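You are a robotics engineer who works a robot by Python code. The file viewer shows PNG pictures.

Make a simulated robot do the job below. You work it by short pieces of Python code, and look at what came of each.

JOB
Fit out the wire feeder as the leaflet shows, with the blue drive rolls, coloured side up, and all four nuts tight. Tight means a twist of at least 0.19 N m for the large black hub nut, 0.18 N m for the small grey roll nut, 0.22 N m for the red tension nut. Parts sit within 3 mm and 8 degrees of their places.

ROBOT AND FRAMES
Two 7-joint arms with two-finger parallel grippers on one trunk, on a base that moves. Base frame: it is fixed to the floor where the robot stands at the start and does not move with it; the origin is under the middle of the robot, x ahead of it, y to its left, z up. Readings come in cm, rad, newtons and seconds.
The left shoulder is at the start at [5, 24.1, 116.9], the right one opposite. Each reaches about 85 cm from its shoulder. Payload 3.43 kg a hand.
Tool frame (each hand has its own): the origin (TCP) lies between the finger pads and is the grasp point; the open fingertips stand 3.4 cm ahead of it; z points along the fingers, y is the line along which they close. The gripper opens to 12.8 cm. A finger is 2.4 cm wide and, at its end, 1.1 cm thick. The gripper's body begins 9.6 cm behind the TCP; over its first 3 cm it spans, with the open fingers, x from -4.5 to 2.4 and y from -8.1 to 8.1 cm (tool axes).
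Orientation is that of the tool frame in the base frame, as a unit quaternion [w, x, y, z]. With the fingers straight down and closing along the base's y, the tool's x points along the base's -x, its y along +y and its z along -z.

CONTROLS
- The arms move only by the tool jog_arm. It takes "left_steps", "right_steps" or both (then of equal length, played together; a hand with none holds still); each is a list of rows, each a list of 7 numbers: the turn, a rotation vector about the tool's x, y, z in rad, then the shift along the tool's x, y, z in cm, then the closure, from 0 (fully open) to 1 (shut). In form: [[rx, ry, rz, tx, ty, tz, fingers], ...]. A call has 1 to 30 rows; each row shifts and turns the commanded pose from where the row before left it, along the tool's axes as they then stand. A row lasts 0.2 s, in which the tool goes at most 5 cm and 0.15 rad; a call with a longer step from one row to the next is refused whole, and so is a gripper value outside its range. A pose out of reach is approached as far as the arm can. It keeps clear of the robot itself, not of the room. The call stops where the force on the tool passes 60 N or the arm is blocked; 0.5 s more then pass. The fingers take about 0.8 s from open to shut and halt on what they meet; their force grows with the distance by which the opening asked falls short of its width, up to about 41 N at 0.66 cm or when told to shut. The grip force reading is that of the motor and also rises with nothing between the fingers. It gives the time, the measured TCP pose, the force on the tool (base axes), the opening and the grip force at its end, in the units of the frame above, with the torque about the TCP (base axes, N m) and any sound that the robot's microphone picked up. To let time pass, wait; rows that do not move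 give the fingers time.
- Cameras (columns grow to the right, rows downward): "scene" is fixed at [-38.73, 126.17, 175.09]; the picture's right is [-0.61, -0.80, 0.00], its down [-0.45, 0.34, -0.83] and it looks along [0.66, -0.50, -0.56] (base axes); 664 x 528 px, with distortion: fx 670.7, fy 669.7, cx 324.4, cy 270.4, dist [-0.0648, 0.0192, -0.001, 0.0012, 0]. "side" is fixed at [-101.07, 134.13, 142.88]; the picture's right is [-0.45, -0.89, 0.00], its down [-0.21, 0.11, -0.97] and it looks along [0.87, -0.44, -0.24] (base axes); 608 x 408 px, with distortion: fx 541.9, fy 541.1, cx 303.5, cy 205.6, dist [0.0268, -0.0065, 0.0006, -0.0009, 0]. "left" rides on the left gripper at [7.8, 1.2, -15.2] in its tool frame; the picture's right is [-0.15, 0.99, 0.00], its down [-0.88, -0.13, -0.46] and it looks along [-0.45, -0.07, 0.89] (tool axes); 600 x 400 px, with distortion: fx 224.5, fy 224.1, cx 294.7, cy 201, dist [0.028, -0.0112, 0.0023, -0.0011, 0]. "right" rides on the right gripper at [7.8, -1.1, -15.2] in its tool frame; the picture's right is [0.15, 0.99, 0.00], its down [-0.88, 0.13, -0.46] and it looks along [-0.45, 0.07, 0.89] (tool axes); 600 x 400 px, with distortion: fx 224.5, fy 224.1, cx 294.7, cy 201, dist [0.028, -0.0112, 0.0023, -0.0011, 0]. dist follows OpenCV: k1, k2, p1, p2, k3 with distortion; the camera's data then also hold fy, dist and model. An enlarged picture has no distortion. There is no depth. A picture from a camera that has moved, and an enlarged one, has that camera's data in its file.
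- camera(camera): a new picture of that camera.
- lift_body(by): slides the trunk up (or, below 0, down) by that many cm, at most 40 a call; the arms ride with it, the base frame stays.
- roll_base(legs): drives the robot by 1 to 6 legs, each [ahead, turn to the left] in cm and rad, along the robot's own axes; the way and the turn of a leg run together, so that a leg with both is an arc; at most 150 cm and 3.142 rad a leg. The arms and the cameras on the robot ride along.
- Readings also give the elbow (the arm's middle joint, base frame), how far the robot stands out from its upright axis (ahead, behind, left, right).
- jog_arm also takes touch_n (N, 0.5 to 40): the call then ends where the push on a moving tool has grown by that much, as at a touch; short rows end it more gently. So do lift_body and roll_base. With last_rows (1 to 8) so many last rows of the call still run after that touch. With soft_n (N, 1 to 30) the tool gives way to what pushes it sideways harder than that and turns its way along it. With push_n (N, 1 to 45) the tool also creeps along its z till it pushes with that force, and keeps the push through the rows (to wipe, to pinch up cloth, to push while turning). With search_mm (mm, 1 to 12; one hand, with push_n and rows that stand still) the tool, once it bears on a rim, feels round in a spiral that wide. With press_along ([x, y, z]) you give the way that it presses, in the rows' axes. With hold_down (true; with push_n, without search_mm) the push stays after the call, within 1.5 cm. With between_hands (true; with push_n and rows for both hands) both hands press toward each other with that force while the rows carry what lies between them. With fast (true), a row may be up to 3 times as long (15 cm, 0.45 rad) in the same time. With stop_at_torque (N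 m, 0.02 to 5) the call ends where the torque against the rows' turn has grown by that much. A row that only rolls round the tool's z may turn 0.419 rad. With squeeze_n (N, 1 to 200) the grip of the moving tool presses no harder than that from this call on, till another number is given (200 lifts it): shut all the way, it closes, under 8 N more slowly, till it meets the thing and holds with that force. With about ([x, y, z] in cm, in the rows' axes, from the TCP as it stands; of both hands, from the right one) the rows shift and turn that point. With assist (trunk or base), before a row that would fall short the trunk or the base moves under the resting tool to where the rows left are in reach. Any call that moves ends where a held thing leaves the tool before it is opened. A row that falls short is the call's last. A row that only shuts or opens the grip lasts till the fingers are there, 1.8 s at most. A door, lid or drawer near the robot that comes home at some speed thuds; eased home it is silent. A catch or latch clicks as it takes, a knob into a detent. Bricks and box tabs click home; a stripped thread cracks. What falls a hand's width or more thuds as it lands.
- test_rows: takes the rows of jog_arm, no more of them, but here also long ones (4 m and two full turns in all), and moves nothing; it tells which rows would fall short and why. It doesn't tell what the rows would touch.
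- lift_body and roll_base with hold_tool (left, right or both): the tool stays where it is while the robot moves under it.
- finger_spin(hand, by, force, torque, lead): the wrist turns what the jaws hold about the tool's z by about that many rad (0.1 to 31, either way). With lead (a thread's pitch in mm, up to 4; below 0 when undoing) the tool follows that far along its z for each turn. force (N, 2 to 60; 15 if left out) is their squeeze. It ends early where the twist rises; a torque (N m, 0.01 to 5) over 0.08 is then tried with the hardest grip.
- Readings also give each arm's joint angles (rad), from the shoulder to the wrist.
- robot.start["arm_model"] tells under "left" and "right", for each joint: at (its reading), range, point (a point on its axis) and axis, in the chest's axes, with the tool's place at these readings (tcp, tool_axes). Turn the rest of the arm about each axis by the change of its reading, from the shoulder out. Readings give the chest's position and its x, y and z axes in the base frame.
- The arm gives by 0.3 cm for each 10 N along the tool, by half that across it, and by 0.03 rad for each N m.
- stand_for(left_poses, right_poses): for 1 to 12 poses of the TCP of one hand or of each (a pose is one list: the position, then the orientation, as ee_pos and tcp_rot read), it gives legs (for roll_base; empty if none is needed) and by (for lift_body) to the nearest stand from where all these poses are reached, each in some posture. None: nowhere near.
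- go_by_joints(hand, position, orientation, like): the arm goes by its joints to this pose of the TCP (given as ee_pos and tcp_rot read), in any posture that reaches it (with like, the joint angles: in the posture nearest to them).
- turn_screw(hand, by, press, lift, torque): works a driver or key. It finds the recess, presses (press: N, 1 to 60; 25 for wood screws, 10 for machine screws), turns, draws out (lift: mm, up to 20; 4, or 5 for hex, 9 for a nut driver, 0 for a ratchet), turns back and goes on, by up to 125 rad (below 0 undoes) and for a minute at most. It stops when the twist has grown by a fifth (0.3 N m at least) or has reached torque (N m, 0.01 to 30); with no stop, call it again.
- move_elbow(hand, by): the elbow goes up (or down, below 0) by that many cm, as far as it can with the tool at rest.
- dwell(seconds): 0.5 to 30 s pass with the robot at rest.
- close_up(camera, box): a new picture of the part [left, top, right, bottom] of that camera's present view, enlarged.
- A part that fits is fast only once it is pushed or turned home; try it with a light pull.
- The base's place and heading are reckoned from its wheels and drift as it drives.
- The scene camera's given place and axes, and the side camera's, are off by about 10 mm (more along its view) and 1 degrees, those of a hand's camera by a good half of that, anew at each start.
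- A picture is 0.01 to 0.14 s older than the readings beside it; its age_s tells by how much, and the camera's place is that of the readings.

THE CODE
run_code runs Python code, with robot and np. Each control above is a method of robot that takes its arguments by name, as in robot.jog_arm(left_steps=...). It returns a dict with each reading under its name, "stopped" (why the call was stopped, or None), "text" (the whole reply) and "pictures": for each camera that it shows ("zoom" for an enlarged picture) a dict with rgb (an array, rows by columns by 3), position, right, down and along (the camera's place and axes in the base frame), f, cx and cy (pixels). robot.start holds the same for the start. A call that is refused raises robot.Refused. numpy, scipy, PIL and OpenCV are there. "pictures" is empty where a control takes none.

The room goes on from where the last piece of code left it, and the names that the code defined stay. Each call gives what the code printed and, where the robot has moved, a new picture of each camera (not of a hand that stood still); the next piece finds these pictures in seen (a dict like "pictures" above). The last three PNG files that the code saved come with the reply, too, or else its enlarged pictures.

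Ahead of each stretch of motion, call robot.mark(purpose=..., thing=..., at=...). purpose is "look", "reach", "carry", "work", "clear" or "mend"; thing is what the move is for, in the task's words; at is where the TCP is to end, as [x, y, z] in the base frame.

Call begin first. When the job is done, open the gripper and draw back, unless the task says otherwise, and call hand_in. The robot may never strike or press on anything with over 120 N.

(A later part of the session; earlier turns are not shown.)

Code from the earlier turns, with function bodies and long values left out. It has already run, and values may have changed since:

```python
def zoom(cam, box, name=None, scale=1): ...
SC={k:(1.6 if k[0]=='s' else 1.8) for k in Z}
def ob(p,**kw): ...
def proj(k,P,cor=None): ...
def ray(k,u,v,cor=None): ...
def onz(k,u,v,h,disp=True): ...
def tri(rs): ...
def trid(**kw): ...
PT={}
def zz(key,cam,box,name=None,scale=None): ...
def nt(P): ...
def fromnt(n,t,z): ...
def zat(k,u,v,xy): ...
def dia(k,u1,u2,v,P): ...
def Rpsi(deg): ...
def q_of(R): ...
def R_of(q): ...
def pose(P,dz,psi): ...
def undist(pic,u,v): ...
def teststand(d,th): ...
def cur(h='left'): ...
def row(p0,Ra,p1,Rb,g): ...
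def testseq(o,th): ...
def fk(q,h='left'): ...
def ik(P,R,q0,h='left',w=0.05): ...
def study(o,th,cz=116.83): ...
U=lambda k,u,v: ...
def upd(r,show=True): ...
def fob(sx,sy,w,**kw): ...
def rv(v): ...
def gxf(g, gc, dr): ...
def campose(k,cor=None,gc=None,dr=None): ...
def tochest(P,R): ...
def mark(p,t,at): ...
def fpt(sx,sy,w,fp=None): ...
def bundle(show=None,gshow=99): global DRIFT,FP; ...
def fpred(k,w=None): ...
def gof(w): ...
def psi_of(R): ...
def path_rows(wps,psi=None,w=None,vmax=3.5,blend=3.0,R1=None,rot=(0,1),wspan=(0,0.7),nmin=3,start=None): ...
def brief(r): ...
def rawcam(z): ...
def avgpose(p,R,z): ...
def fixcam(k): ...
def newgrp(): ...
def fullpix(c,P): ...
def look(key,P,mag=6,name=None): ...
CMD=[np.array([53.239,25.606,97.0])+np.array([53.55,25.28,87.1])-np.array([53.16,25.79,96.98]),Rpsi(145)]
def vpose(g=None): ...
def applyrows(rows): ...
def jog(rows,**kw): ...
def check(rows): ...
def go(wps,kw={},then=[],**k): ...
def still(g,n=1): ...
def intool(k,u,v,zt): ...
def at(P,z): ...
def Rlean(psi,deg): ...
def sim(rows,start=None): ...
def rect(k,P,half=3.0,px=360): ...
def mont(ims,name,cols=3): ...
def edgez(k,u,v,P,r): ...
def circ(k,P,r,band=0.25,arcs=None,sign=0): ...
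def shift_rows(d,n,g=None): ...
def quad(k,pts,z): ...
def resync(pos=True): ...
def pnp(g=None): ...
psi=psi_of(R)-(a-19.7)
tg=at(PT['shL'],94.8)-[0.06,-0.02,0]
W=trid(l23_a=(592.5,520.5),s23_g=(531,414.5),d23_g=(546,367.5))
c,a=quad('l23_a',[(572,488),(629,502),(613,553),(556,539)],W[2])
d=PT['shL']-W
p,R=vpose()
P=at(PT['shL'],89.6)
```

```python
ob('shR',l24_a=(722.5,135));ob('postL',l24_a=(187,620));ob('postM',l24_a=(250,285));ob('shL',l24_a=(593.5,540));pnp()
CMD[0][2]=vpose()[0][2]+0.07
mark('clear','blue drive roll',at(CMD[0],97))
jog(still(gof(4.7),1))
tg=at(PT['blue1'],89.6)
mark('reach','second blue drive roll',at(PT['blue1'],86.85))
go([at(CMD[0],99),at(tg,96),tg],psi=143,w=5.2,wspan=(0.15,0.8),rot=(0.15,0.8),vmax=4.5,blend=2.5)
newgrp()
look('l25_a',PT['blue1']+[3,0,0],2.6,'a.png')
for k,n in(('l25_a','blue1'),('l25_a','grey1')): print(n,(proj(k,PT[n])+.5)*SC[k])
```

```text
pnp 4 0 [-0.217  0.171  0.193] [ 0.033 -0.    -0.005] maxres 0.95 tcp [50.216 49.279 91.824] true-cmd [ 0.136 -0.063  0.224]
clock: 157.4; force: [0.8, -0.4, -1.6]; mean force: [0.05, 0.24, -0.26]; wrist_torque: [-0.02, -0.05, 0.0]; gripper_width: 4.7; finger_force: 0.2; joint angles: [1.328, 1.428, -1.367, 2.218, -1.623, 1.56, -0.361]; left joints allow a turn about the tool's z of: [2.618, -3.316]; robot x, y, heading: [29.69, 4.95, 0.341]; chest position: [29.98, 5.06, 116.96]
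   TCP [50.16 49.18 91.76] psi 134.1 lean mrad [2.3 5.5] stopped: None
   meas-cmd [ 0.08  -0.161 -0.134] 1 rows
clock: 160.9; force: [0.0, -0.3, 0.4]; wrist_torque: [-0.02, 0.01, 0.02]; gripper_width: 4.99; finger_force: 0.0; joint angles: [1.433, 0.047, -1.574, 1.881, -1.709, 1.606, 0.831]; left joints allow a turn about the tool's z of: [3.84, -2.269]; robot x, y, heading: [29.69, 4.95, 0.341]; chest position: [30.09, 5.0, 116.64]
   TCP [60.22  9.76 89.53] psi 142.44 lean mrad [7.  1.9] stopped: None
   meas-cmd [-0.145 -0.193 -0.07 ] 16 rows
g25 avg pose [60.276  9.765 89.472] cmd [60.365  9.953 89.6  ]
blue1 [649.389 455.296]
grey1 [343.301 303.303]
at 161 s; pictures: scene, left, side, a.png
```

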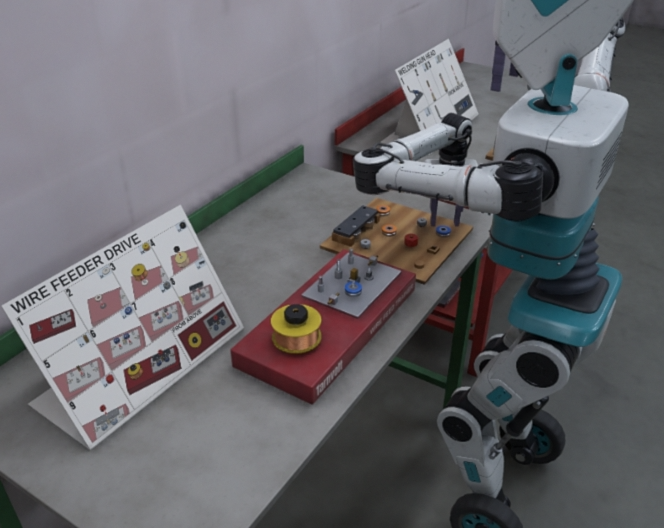

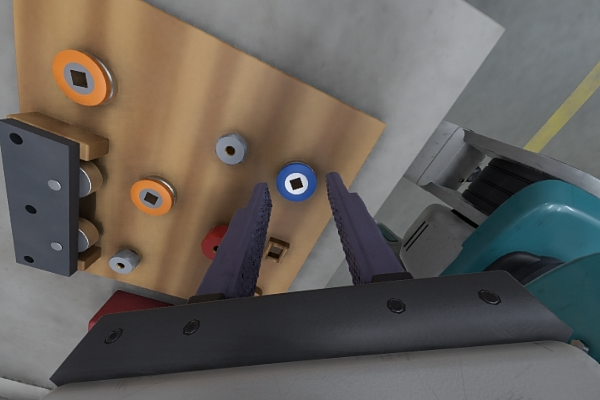

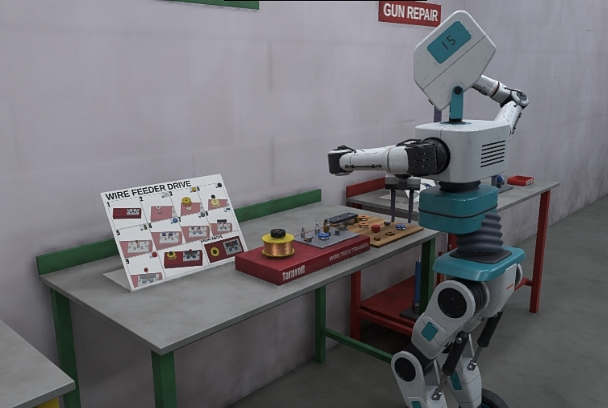

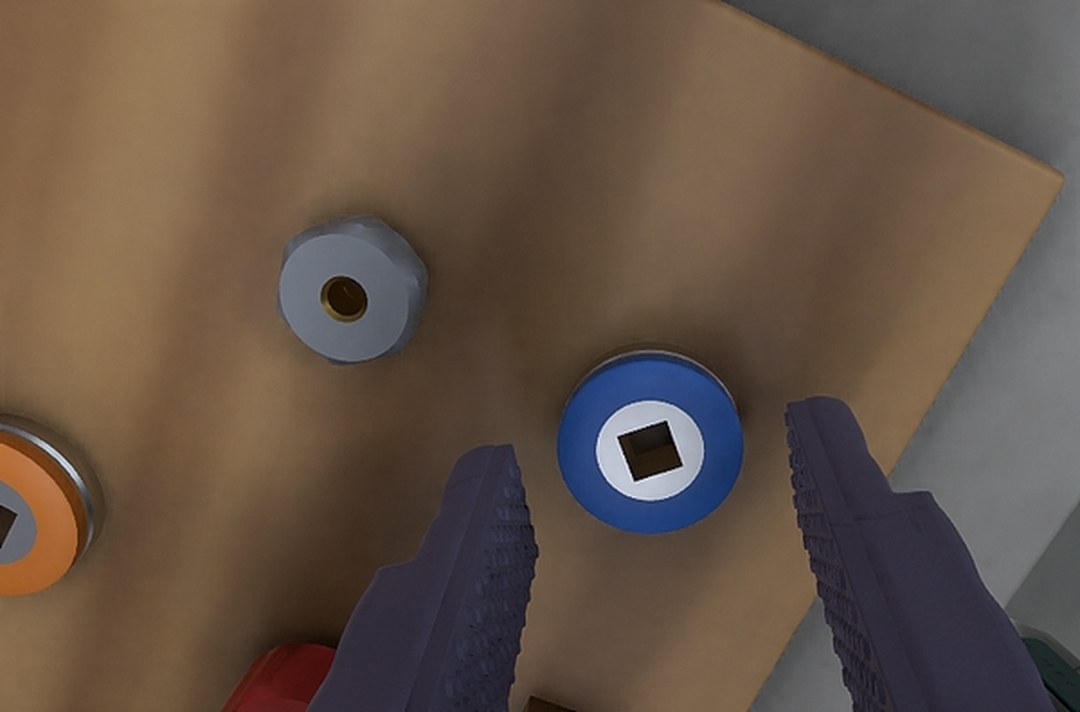

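```python
ob('blue1',l25_a=(650,451));ob('grey1',l25_a=(344,299));pnp()
CMD[1]=CMD[1]@rv([0.0042,0,0.004]); print(CMD[1][:,2]*1000,psi_of(CMD[1]))
p,R=vpose(); d=at(PT['blue1'],86.85)-p; assert np.hypot(*d[:2])<0.4
go([CMD[0]+d],psi=143,vmax=1.2,w=4.7,then=still(1),kw=dict(squeeze_n=25))
newgrp()
look('l26_a',PT['blue1']+[3,0,0],3.2,'a.png');
mont([rect('l25_a',PT['grey1'],2),rect('l17_b',PT['grey1'],2),rect('l11_a',PT['grey2'],2)],'b.png')
```

```text
pnp 2 0 [ 0.044  0.035 -0.02 ] [-0.041  0.061  0.038] maxres 0.25 tcp [60.235  9.827 89.51 ] true-cmd [-0.13  -0.126 -0.09 ]
[   2.534    3.349 -999.991] 142.77081755574167
clock: 162.5; force: [-0.3, -0.5, -0.4]; wrist_torque: [0.02, -0.01, -0.02]; gripper_width: 3.72; finger_force: 24.0; joint angles: [1.391, 0.058, -1.62, 1.864, -1.759, 1.564, 0.819]; left joints allow a turn about the tool's z of: [3.84, -2.269]; robot x, y, heading: [29.69, 4.95, 0.341]; chest position: [30.09, 5.0, 116.64]
   TCP [60.56 10.01 86.85] psi 143.02 lean mrad [-2.5 -1.3] stopped: None
   meas-cmd [ 0.064 -0.069 -0.09 ] 4 rows
g26 avg pose [60.571  9.988 86.876] cmd [60.496 10.079 86.94 ]
at 163 s; pictures: scene, left, side, a.png, b.png
```

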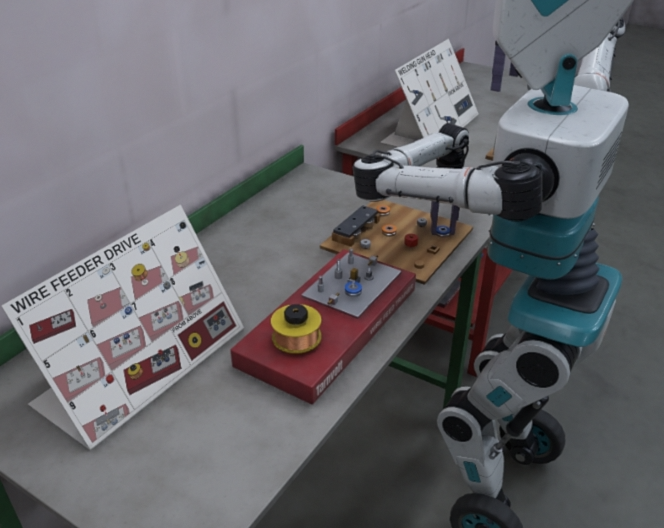

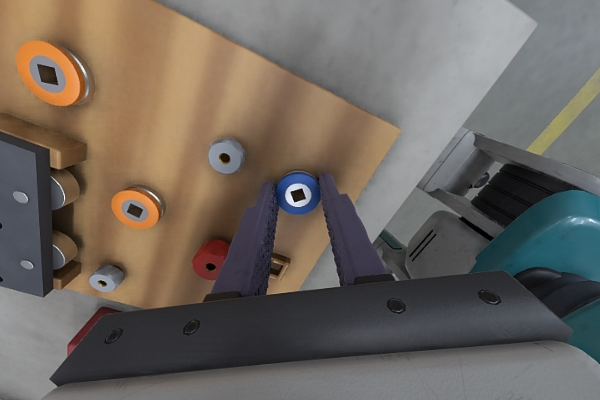

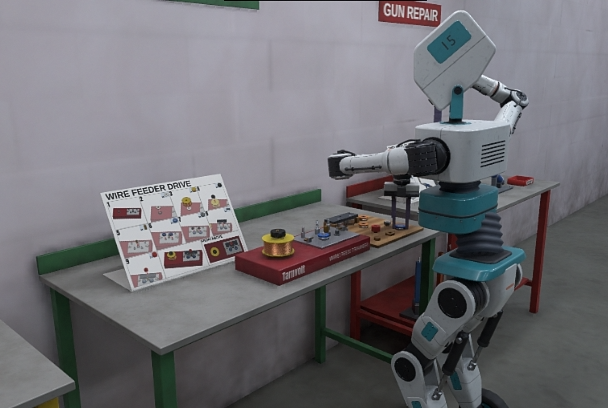

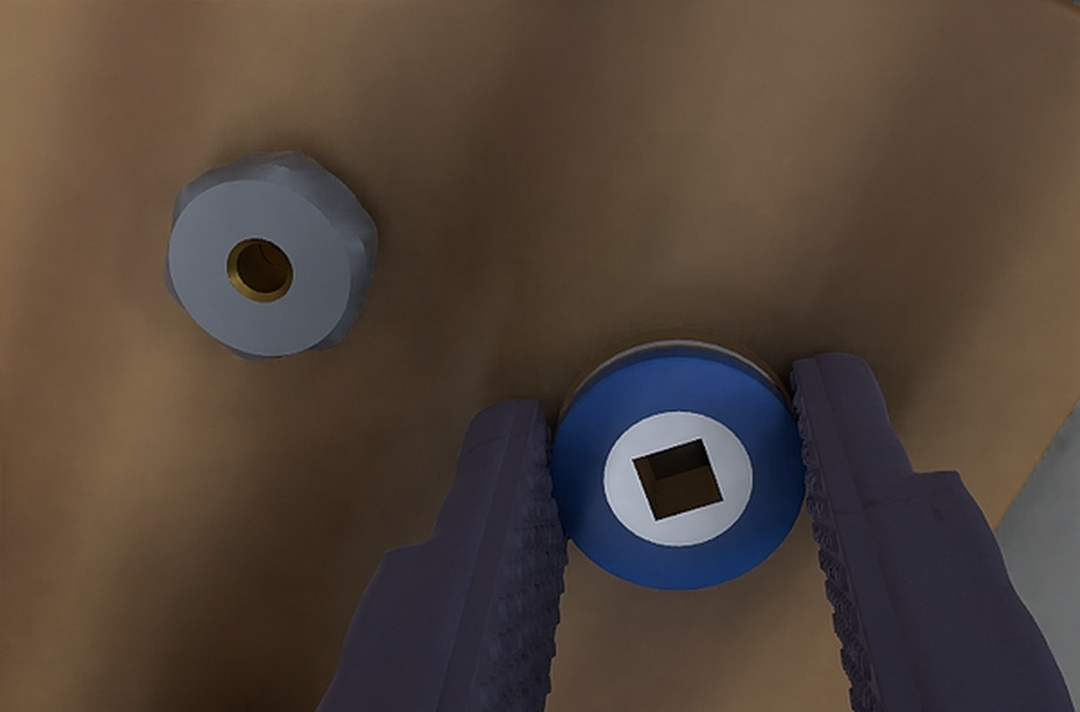

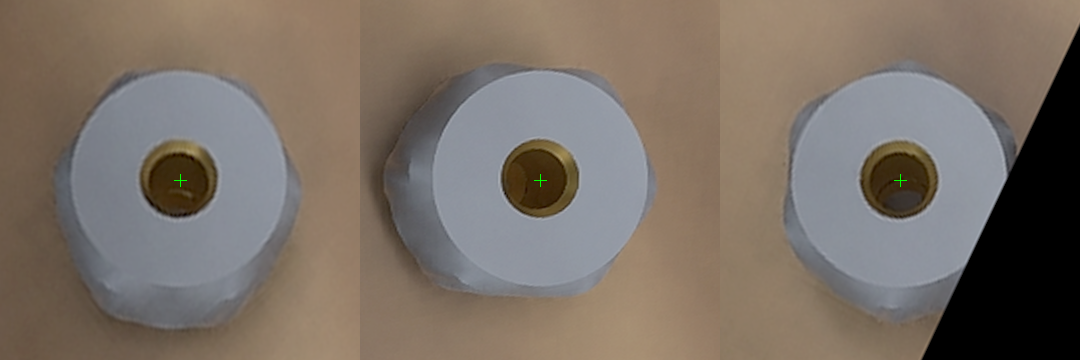

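```python
ob('grey1',l26_a=(260,269.5));pnp()
c,a=quad('l26_a',[(632,459),(702,438),(723,501),(655,520)],PT['blue1'][2]); p,R=vpose(); print(R.T@(c-p))
psi=psi_of(R)-(a-19.7); print(psi)
tg=at(PT['shR'],94.8)-[0.10,-0.07,0]
mark('carry','second blue drive roll',at(PT['shR'],91.85))
go([at(CMD[0],97),at(tg,98.5),tg],psi=psi,rot=(0.08,0.85),vmax=4.5,blend=3.5)
newgrp();p,R=vpose();P=p+R@[0,0,2.3]
look('l27_a',P+[2.5,0.5,0],2.6,'a.png');look('s27_g',P,6,'b.png');look('d27_g',P,6,'c.png');
for k,n in(('l27_a','postR'),('l27_a','postL'),('l27_a','postM'),('l27_a','shL')): print(n,(proj(k,PT[n])+.5)*SC[k])
```

```text
pnp 1 0 [0.02  0.022 0.083] [-0.145  0.056  0.02 ] maxres 0.23 tcp [60.426 10.044 86.896] true-cmd [-0.069 -0.036 -0.044]
l26_a centre [60.439 10.039 84.558] [ 60.286 -10.923  84.558] sides [1.073 1.073 1.061 1.059] angle 61.94
[ 0.018 -0.009  2.339]
100.8126791184796
clock: 165.7; force: [-0.4, -0.7, -1.9]; wrist_torque: [0.02, -0.01, 0.0]; gripper_width: 3.73; finger_force: 23.3; joint angles: [1.36, 1.23, -1.29, 2.283, -1.571, 1.672, -0.688]; left joints allow a turn about the tool's z of: [2.269, -3.665]; robot x, y, heading: [29.68, 4.95, 0.341]; chest position: [30.04, 5.07, 116.88]
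   TCP [52.49 42.71 94.72] psi 100.8 lean mrad [ 7.4 -3.6] stopped: None
   meas-cmd [ 0.007 -0.042 -0.08 ] 14 rows
g27 avg pose [52.477 42.737 94.675] cmd [52.483 42.752 94.8  ]
postR [282.317 272.345]
postL [533.251 755.968]
postM [440.71  567.909]
shL [764.308 570.765]
at 166 s; pictures: scene, left, side, a.png, b.png, c.png
```

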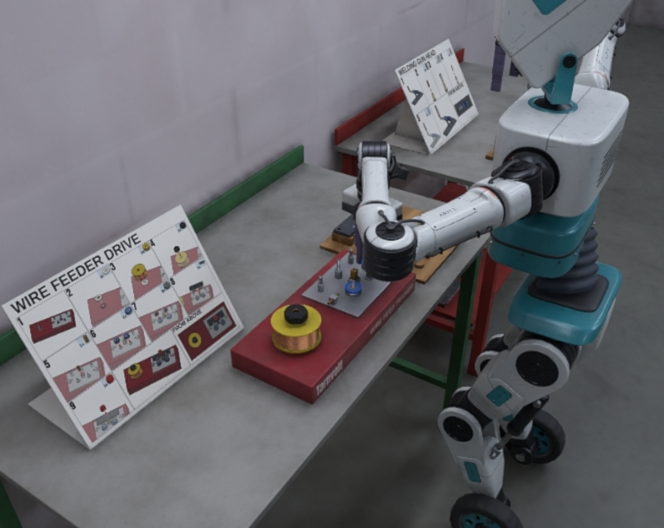

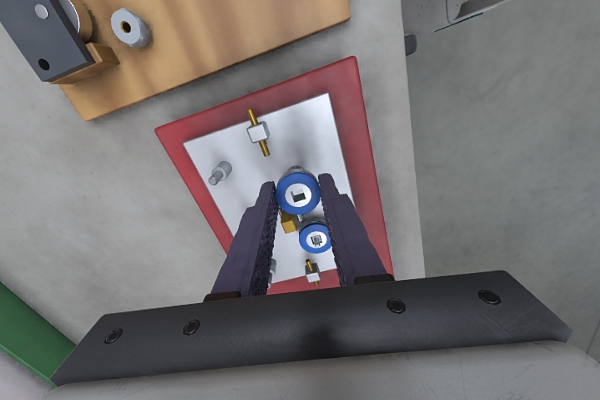

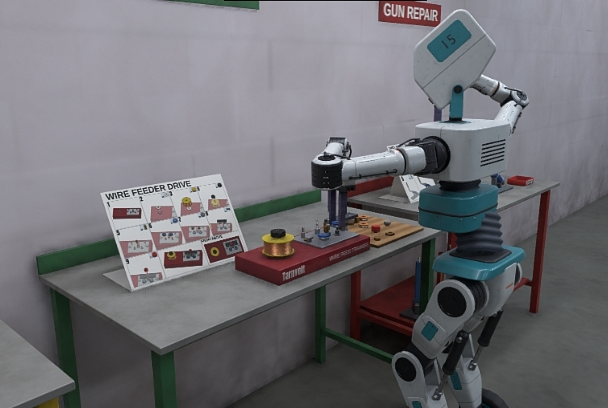

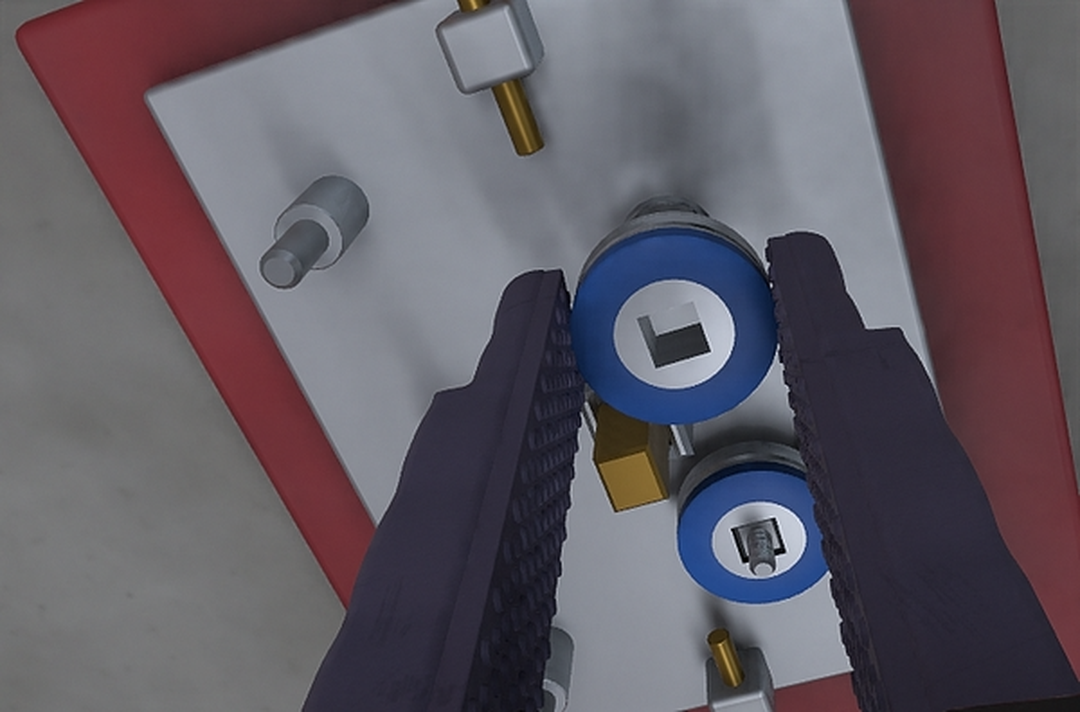

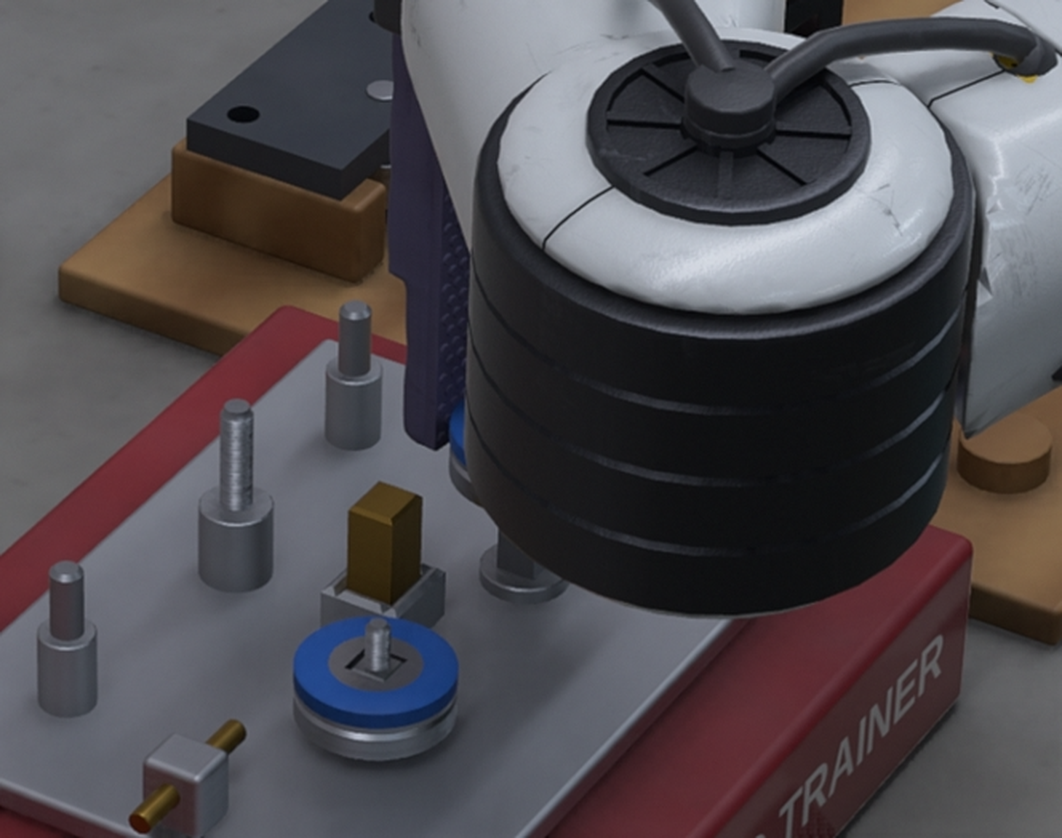

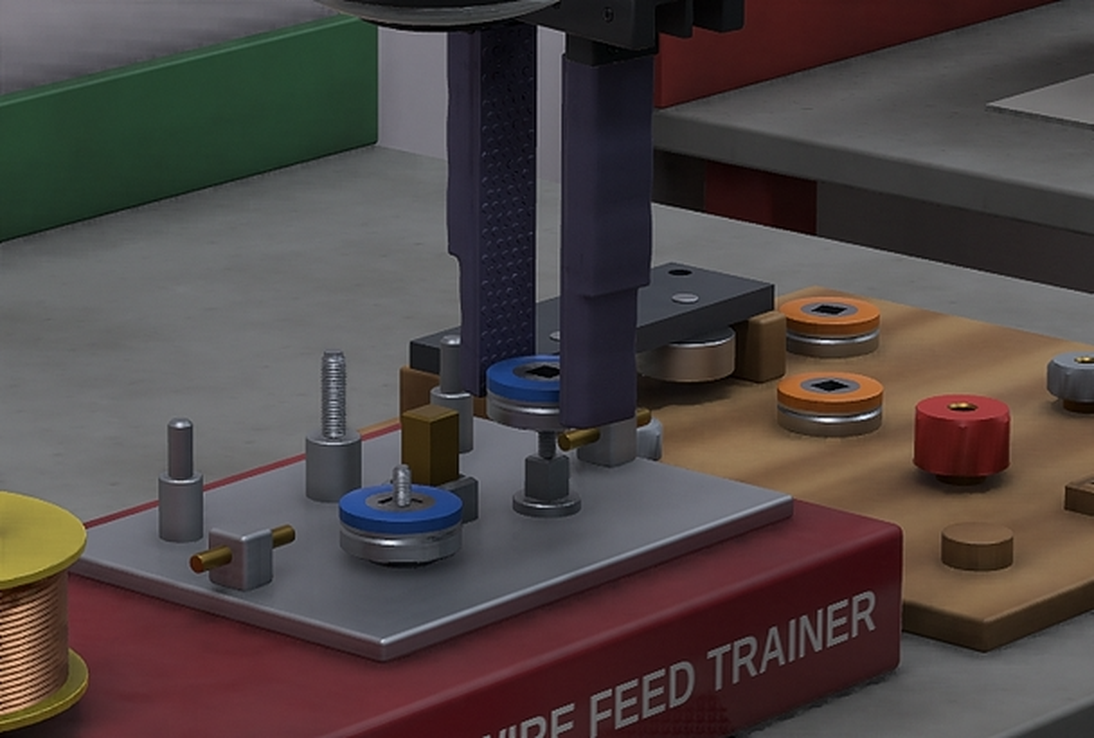

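```python
ob('postR',l27_a=(280,272));ob('shL',l27_a=(763.5,569.5));pnp()
W=trid(l27_a=(674,334.5),d27_g=(544,372.5)); print(W,PT['shR']-W,vpose()[0]-W)
c,a=quad('l27_a',[(637,317),(693,301),(710,352),(656,368)],W[2])
d=PT['shR']-W; d[2]=-0.8; assert np.hypot(*d[:2])<0.25 and abs(a-19.7)<1
r=jog(shift_rows(d,2)+shift_rows([0,0,-2.35],12),touch_n=6)
newgrp();p,R=vpose();P=at(PT['shR'],89.6)
look('l28_a',P+[2.5,0.5,0],2.5,'a.png');look('d28_g',P,6,'c.png');
```

```text
pnp 2 0 [ 0.168  0.182 -0.389] [-0.03   0.021 -0.006] maxres 0.53 tcp [52.447 42.757 94.669] true-cmd [-0.036  0.006 -0.131]
[52.497 42.804 92.242] [ 0.086 -0.122 -1.568] [-0.05  -0.046  2.427]
l27_a centre [52.471 42.768 92.242] [63.817 22.577 92.242] sides [1.058 1.07  1.048 1.09 ] angle 19.75
clock: 169.1; force: [0.7, 0.4, -0.5]; wrist_torque: [-0.01, 0.01, 0.0]; gripper_width: 3.73; finger_force: 23.1; joint angles: [1.299, 1.223, -1.326, 2.283, -1.653, 1.62, -0.682]; left joints allow a turn about the tool's z of: [2.269, -3.665]; robot x, y, heading: [29.69, 4.95, 0.341]; chest position: [30.04, 5.06, 116.88]; stopped in row 14 (left hand): the force on the tool changed by as much as was asked; the commanded pose now lies on the row's line, as far along as the tool got
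   TCP [52.58 42.62 91.86] psi 100.87 lean mrad [4.1 1.8] stopped: stopped in row 14 (left hand): the force on the tool changed by as much as was asked; the commanded pose now lies on the row's line, as far along as the tool got
   meas-cmd [ 0.012 -0.01   0.21 ] 14 rows
g28 avg pose [52.619 42.628 91.872] cmd [52.568 42.63  91.65 ]
at 169 s; pictures: scene, left, side, a.png, c.png
```

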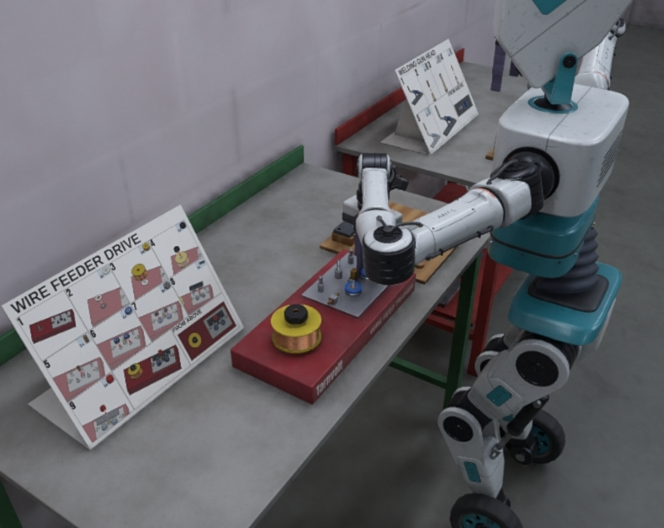

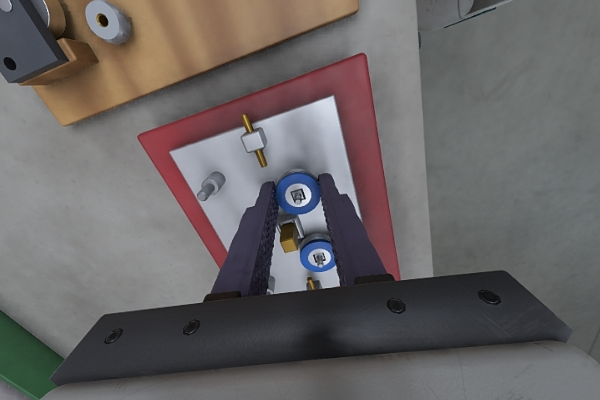

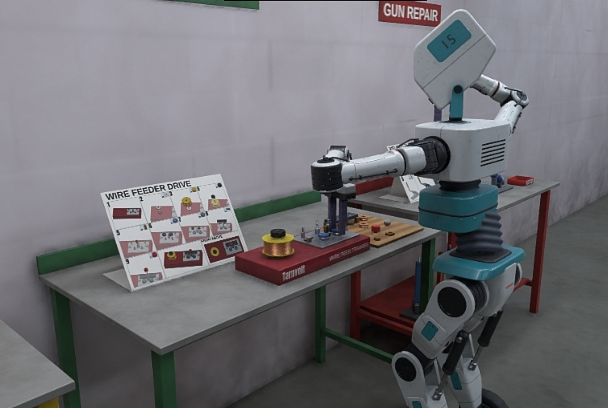

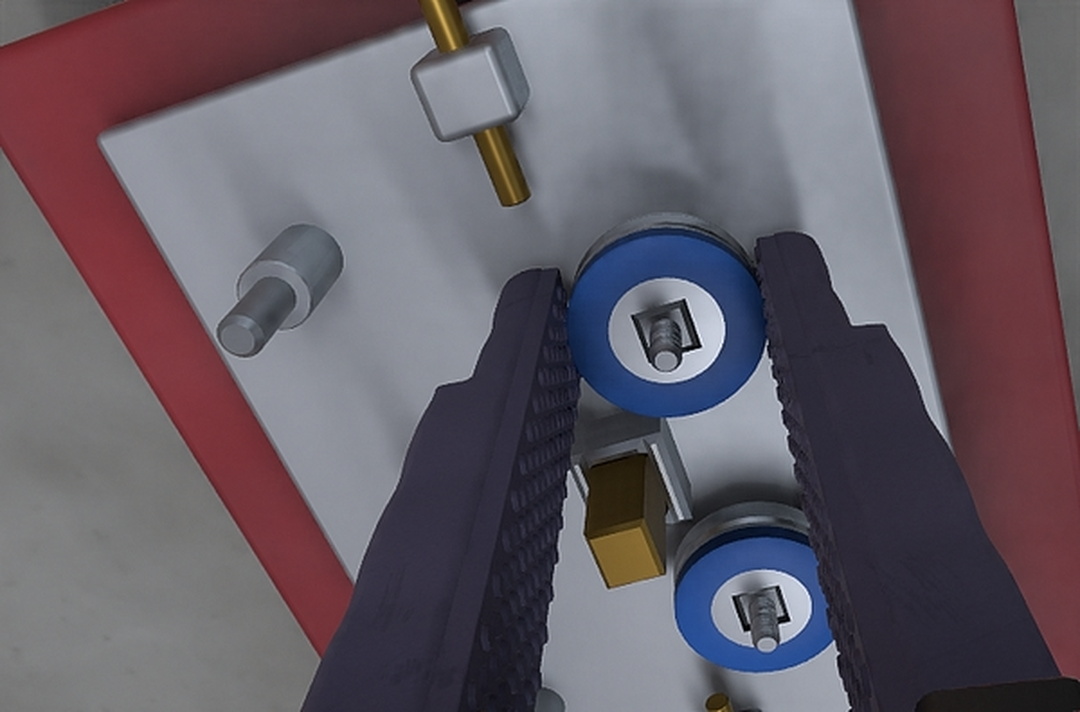

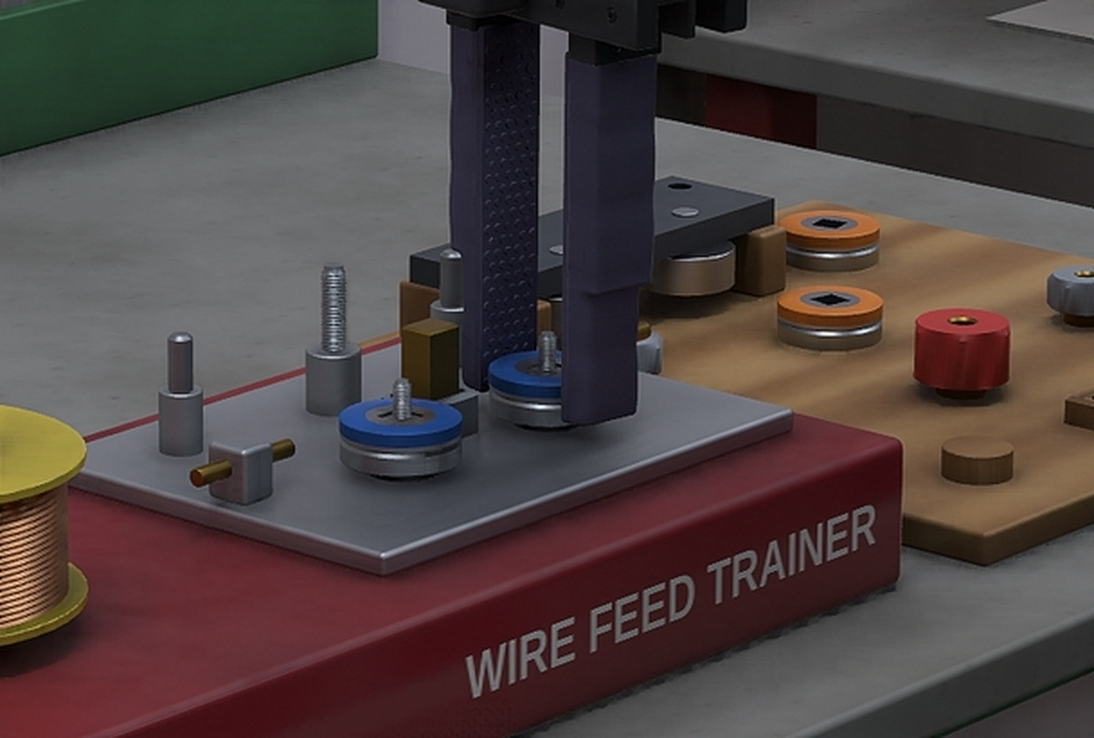

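```python
ob('postR',l28_a=(237,339));ob('shL',l28_a=(766.5,644));ob('shR',l28_a=(666.5,361));pnp()
CMD[0][2]=vpose()[0][2]+0.08
mark('clear','second blue drive roll',at(CMD[0],97))
jog(still(gof(4.7),1))
tg=at(PT['grey2'],90.6)
mark('reach','grey roll nut',at(PT['grey2'],87.4))
go([at(CMD[0],98),at(tg,97),tg],psi=207,w=3.9,wspan=(0.25,0.8),rot=(0.13,0.92),vmax=4.5,blend=2.5)
newgrp()
look('l29_a',PT['grey2']+[2,0,0],2.6,'a.png')
for k,n in(('l29_a','grey2'),('l29_a','barL'),('l29_a','rivL')): print(n,(proj(k,PT[n])+.5)*SC[k])
mont([rect('l29_a',PT['grey2'],2),rect('l11_a',PT['grey2'],2)],'b.png',2)
```

```text
pnp 3 0 [ 0.272  0.329 -0.209] [-0.081  0.024 -0.009] maxres 0.76 tcp [52.538 42.651 91.863] true-cmd [-0.03   0.022  0.213]
clock: 169.8; force: [0.1, 0.3, 0.5]; mean force: [-0.29, 1.04, 0.24]; wrist_torque: [0.01, -0.02, -0.01]; gripper_width: 4.7; finger_force: 0.1; joint angles: [1.297, 1.218, -1.325, 2.278, -1.644, 1.62, -0.684]; left joints allow a turn about the tool's z of: [2.269, -3.665]; robot x, y, heading: [29.69, 4.95, 0.341]; chest position: [30.04, 5.06, 116.88]
   TCP [52.57 42.43 91.93] psi 100.87 lean mrad [-2.3 -5.9] stopped: None
   meas-cmd [ 0.002 -0.2   -0.013] 1 rows
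clock: 174.4; force: [0.4, 0.2, 0.3]; wrist_torque: [-0.02, -0.01, 0.01]; gripper_width: 3.79; finger_force: 0.0; joint angles: [1.391, 0.543, -1.419, 1.78, -1.703, 1.66, 1.349]; left joints allow a turn about the tool's z of: [4.363, -1.745]; robot x, y, heading: [29.69, 4.95, 0.341]; chest position: [30.13, 5.16, 116.46]
   TCP [67.85 30.43 90.68] psi 207.07 lean mrad [-1.5 -2.4] stopped: None
   meas-cmd [-0.006 -0.033  0.08 ] 22 rows
g29 avg pose [67.934 30.381 90.674] cmd [67.856 30.463 90.6  ]
grey2 [508.356 442.707]
barL [458.379  58.138]
rivL [636.972 219.247]
at 174 s; pictures: scene, left, side, a.png, b.png
```

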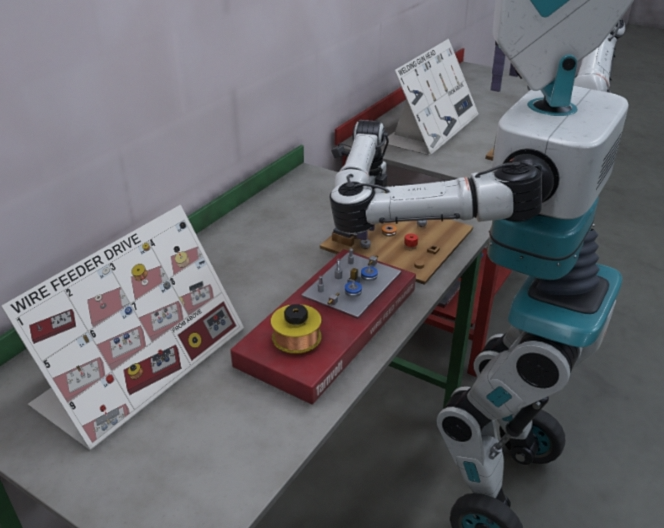

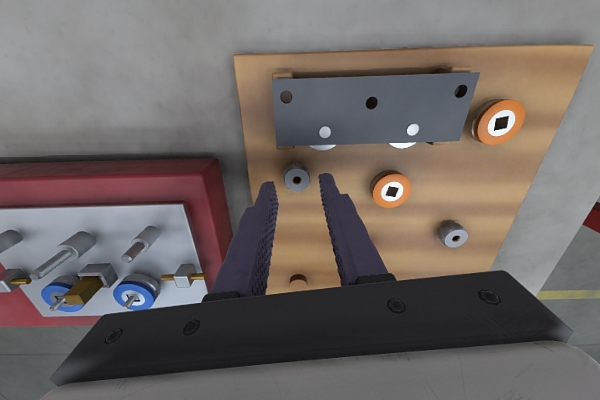

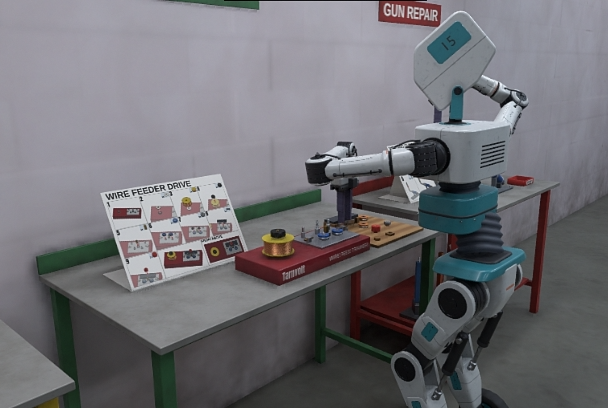

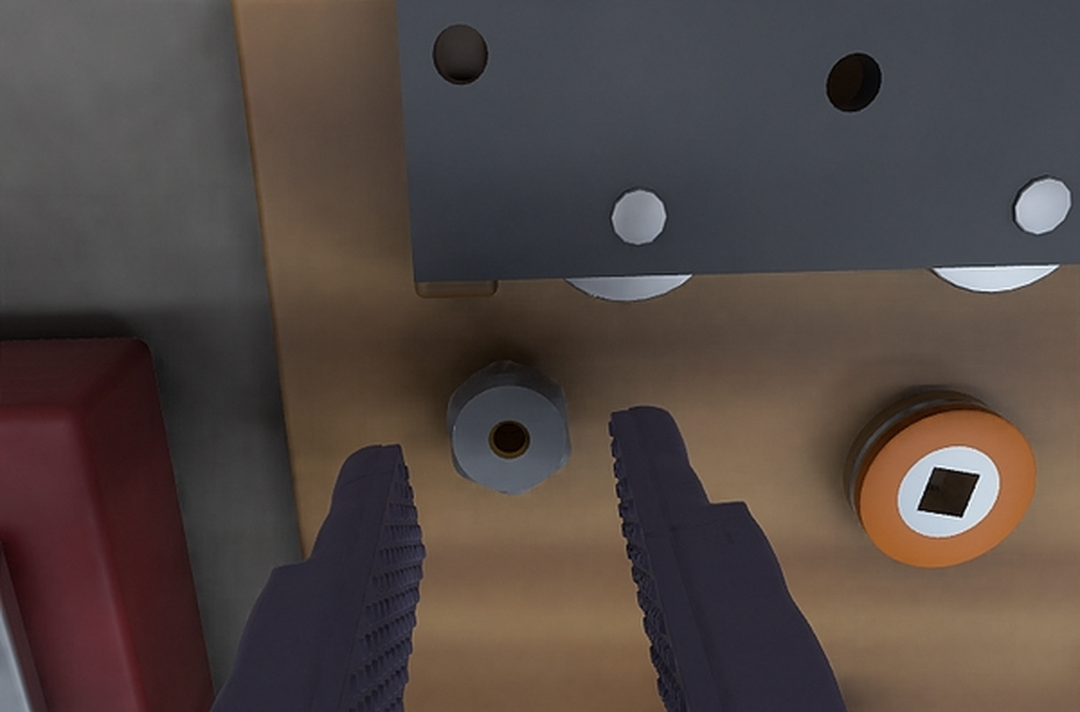

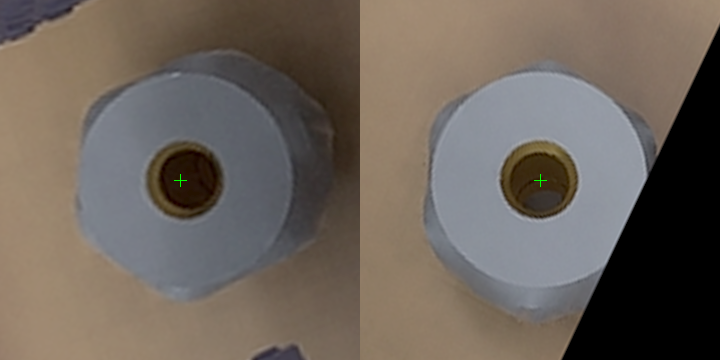

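```python
ob('grey2',l29_a=(509,439.5));ob('barL',l29_a=(460.5,54.5));ob('barM',l29_a=(853.5,82));ob('rivL',l29_a=(638.5,216));ob('rivR',l29_a=(1042.5,205));ob('or1',l29_a=(949.5,492));pnp()
p,R=vpose(); d=at(PT['grey2'],87.4)-p; assert np.hypot(*d[:2])<0.4
r=go([CMD[0]+d],vmax=1.2,w=3.3,then=still(1),kw=dict(squeeze_n=20))
assert 2.3<r['left_gripper_width']<2.75
newgrp(); look('l30_a',PT['grey2']+[2,0,0],2.6,'z.png')
tg=at(PT['shL'],95.35)-[0.04,-0.03,0]
mark('carry','grey roll nut',at(PT['shL'],94.3))
go([at(CMD[0],97.5),at(tg,99.5),tg],psi=197.7,rot=(0.1,0.85),vmax=4.0,blend=3.5)
newgrp();p,R=vpose();P=p+R@[0,0,2.45]
look('l31_a',P+[3,0,0],2.2,'a.png');look('s31_g',P,6,'b.png');look('d31_g',P,6,'c.png');
for n in('postR','postL','postM','shR'): print(n,(proj('l31_a',PT[n])+.5)*1.8)
```

```text
pnp 6 0 [-0.067  0.16  -0.028] [-0.06   0.013  0.03 ] maxres 0.75 tcp [67.874 30.394 90.704] true-cmd [ 0.018 -0.069  0.104]
clock: 176.4; force: [0.1, -0.9, -0.3]; wrist_torque: [0.0, -0.01, -0.02]; gripper_width: 2.65; finger_force: 17.6; joint angles: [1.337, 0.541, -1.454, 1.765, -1.763, 1.604, 1.335]; left joints allow a turn about the tool's z of: [4.363, -1.745]; robot x, y, heading: [29.69, 4.95, 0.341]; chest position: [30.13, 5.16, 116.46]
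   TCP [67.87 30.45 87.38] psi 207.07 lean mrad [-1.5 -2.4] stopped: None
   meas-cmd [ 0.032 -0.083  0.084] 5 rows
g30 avg pose [67.901 30.405 87.385] cmd [67.838 30.533 87.296]
clock: 179.5; force: [-0.2, 1.5, 0.8]; wrist_torque: [0.0, -0.02, 0.0]; gripper_width: 2.65; finger_force: 17.0; joint angles: [1.33, 1.422, -1.229, 2.213, -1.534, 1.67, 0.75]; left joints allow a turn about the tool's z of: [3.665, -2.094]; robot x, y, heading: [29.68, 4.95, 0.341]; chest position: [30.13, 5.16, 116.46]
   TCP [50.24 49.27 95.38] psi 197.72 lean mrad [ 2.3 -1.7] stopped: None
   meas-cmd [ 0.049 -0.023  0.03 ] 13 rows
g31 avg pose [50.169 49.254 95.323] cmd [50.191 49.293 95.35 ]
postR [977.737  47.896]
postL [306.89  187.681]
postM [641.871 158.146]
shR [812.989 393.074]
at 179 s; pictures: scene, left, side, a.png, b.png, c.png
```

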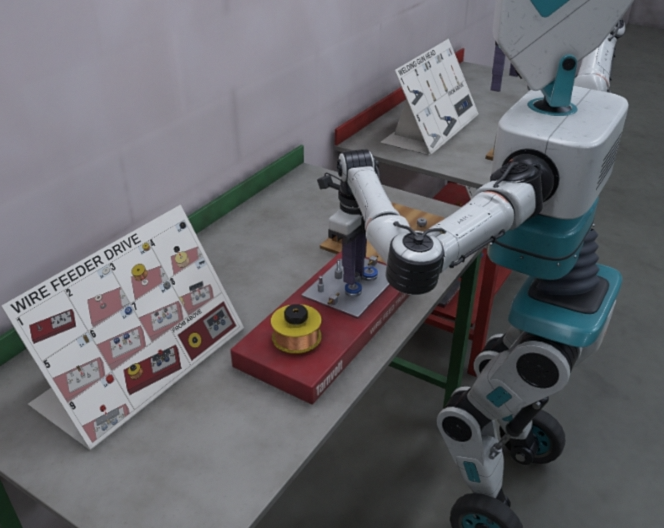

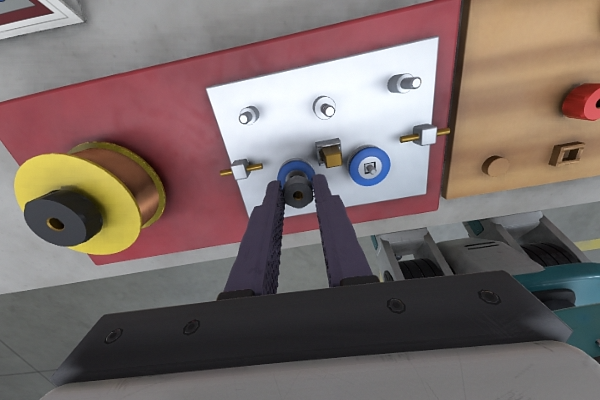

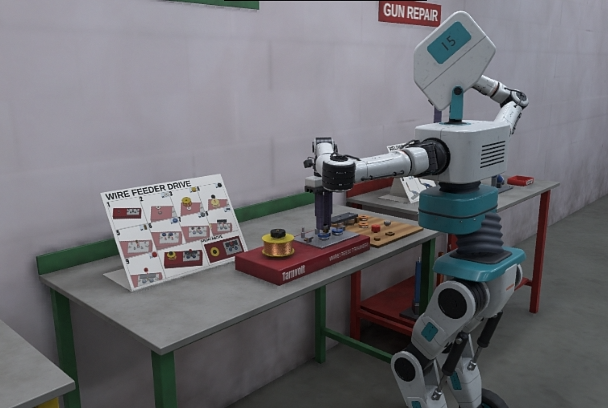

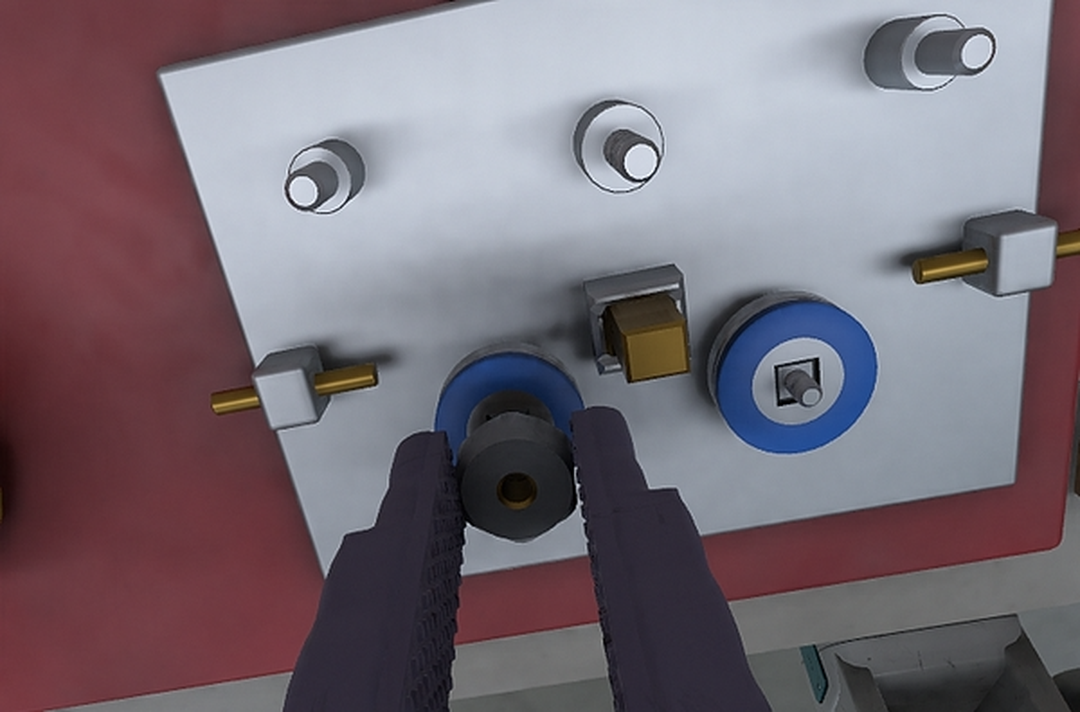

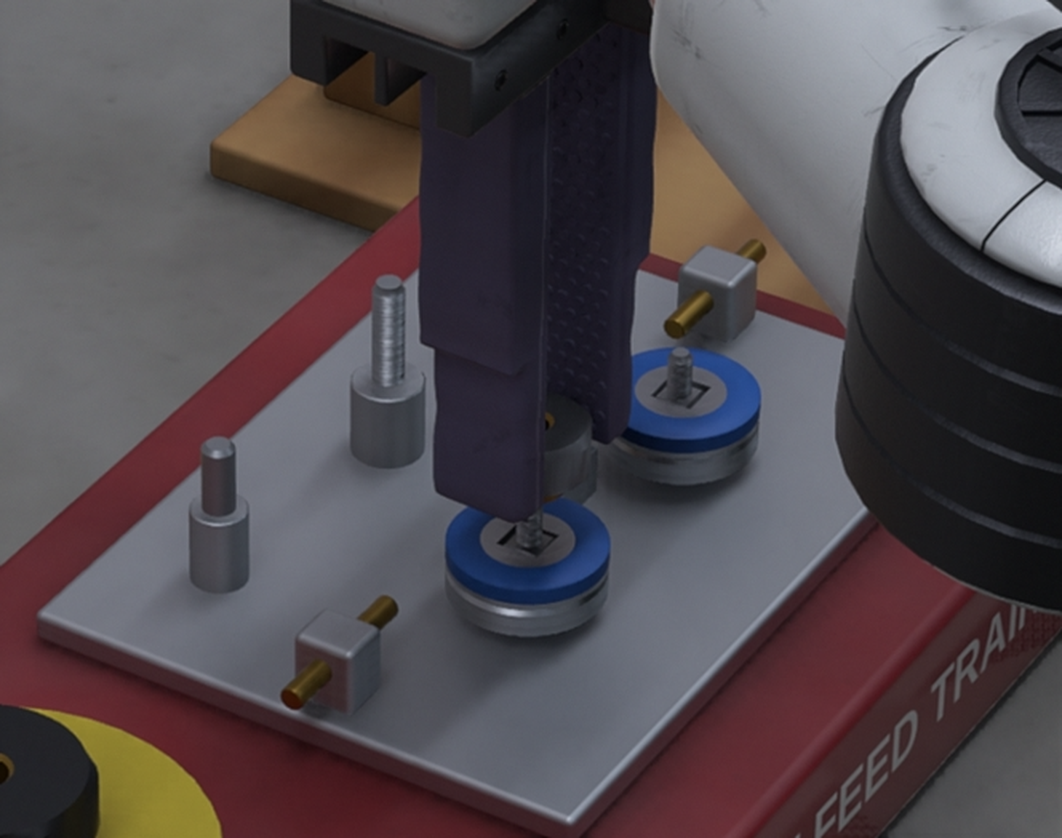

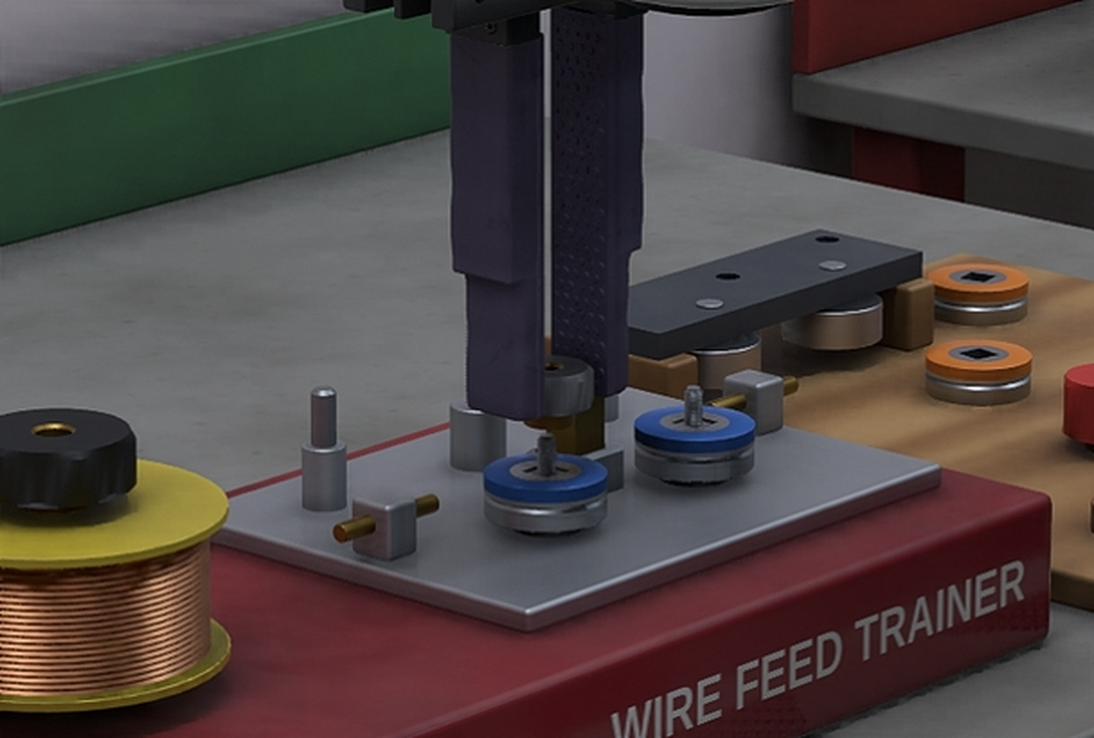

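```python
ob('postR',l31_a=(976.5,52));ob('postL',l31_a=(303.5,191));ob('postM',l31_a=(639.5,162));ob('shR',l31_a=(811,395.5));pnp()
p,R=vpose(); w=intool('l31_a',517,491,2.45); W=p+R@w; print(w,W,PT['shL']-W,(proj('d31_g',W)+.5)*1.8,(proj('s31_g',W)+.5)*1.6)
quad('l31_a',[(622,330),(686,320),(690,372),(628,383)],91.32)
d=PT['shL']-W; d[2]=-0.25; assert np.hypot(*d[:2])<0.25
r=jog(shift_rows(d,2)+shift_rows([0,0,-1.3],13),touch_n=3)
newgrp();p,R=vpose();P=p+R@[0,0,2.45]
look('l32_a',P+[3,0,0],2.2,'a.png');look('d32_g',P,6,'c.png');
for n in('postR','postL','postM','shR'): print(n,(proj('l32_a',PT[n])+.5)*1.8)
```

```text
pnp 4 0 [-0.073  0.192  0.195] [ 0.064 -0.041 -0.058] maxres 0.75 tcp [50.233 49.213 95.265] true-cmd [ 0.042 -0.08  -0.085]
[-0.058 -0.017  2.45 ] [50.175 49.202 92.815] [ 0.056  0.061 -2.148] [549.408 368.609] [535.333 423.467]
l31_a centre [53.249 46.597 91.32 ] [65.84  25.919 91.32 ] sides [1.375 1.171 1.372 1.207] angle 18.44
clock: 182.9; force: [1.2, 0.3, 0.8]; wrist_torque: [0.01, 0.05, -0.04]; gripper_width: 2.65; finger_force: 16.9; joint angles: [1.302, 1.424, -1.243, 2.213, -1.56, 1.641, 0.747]; left joints allow a turn about the tool's z of: [3.665, -2.269]; robot x, y, heading: [29.69, 4.95, 0.341]; chest position: [30.12, 5.16, 116.45]; stopped in row 15 (left hand): the force on the tool changed by as much as was asked; the commanded pose now lies on the row's line, as far along as the tool got
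   TCP [50.29 49.29 94.02] psi 197.83 lean mrad [ 0.3 -2. ] stopped: stopped in row 15 (left hand): the force on the tool changed by as much as was asked; the commanded pose now lies on the row's line, as far along as the tool got
   meas-cmd [ 0.042 -0.064  0.22 ] 15 rows
g32 avg pose [50.319 49.283 94.083] cmd [50.248 49.354 93.8  ]
postR [1010.605   56.903]
postL [295.225 204.168]
postM [652.047 174.297]
shR [830.041 418.704]
at 183 s; pictures: scene, left, side, a.png, c.png
```

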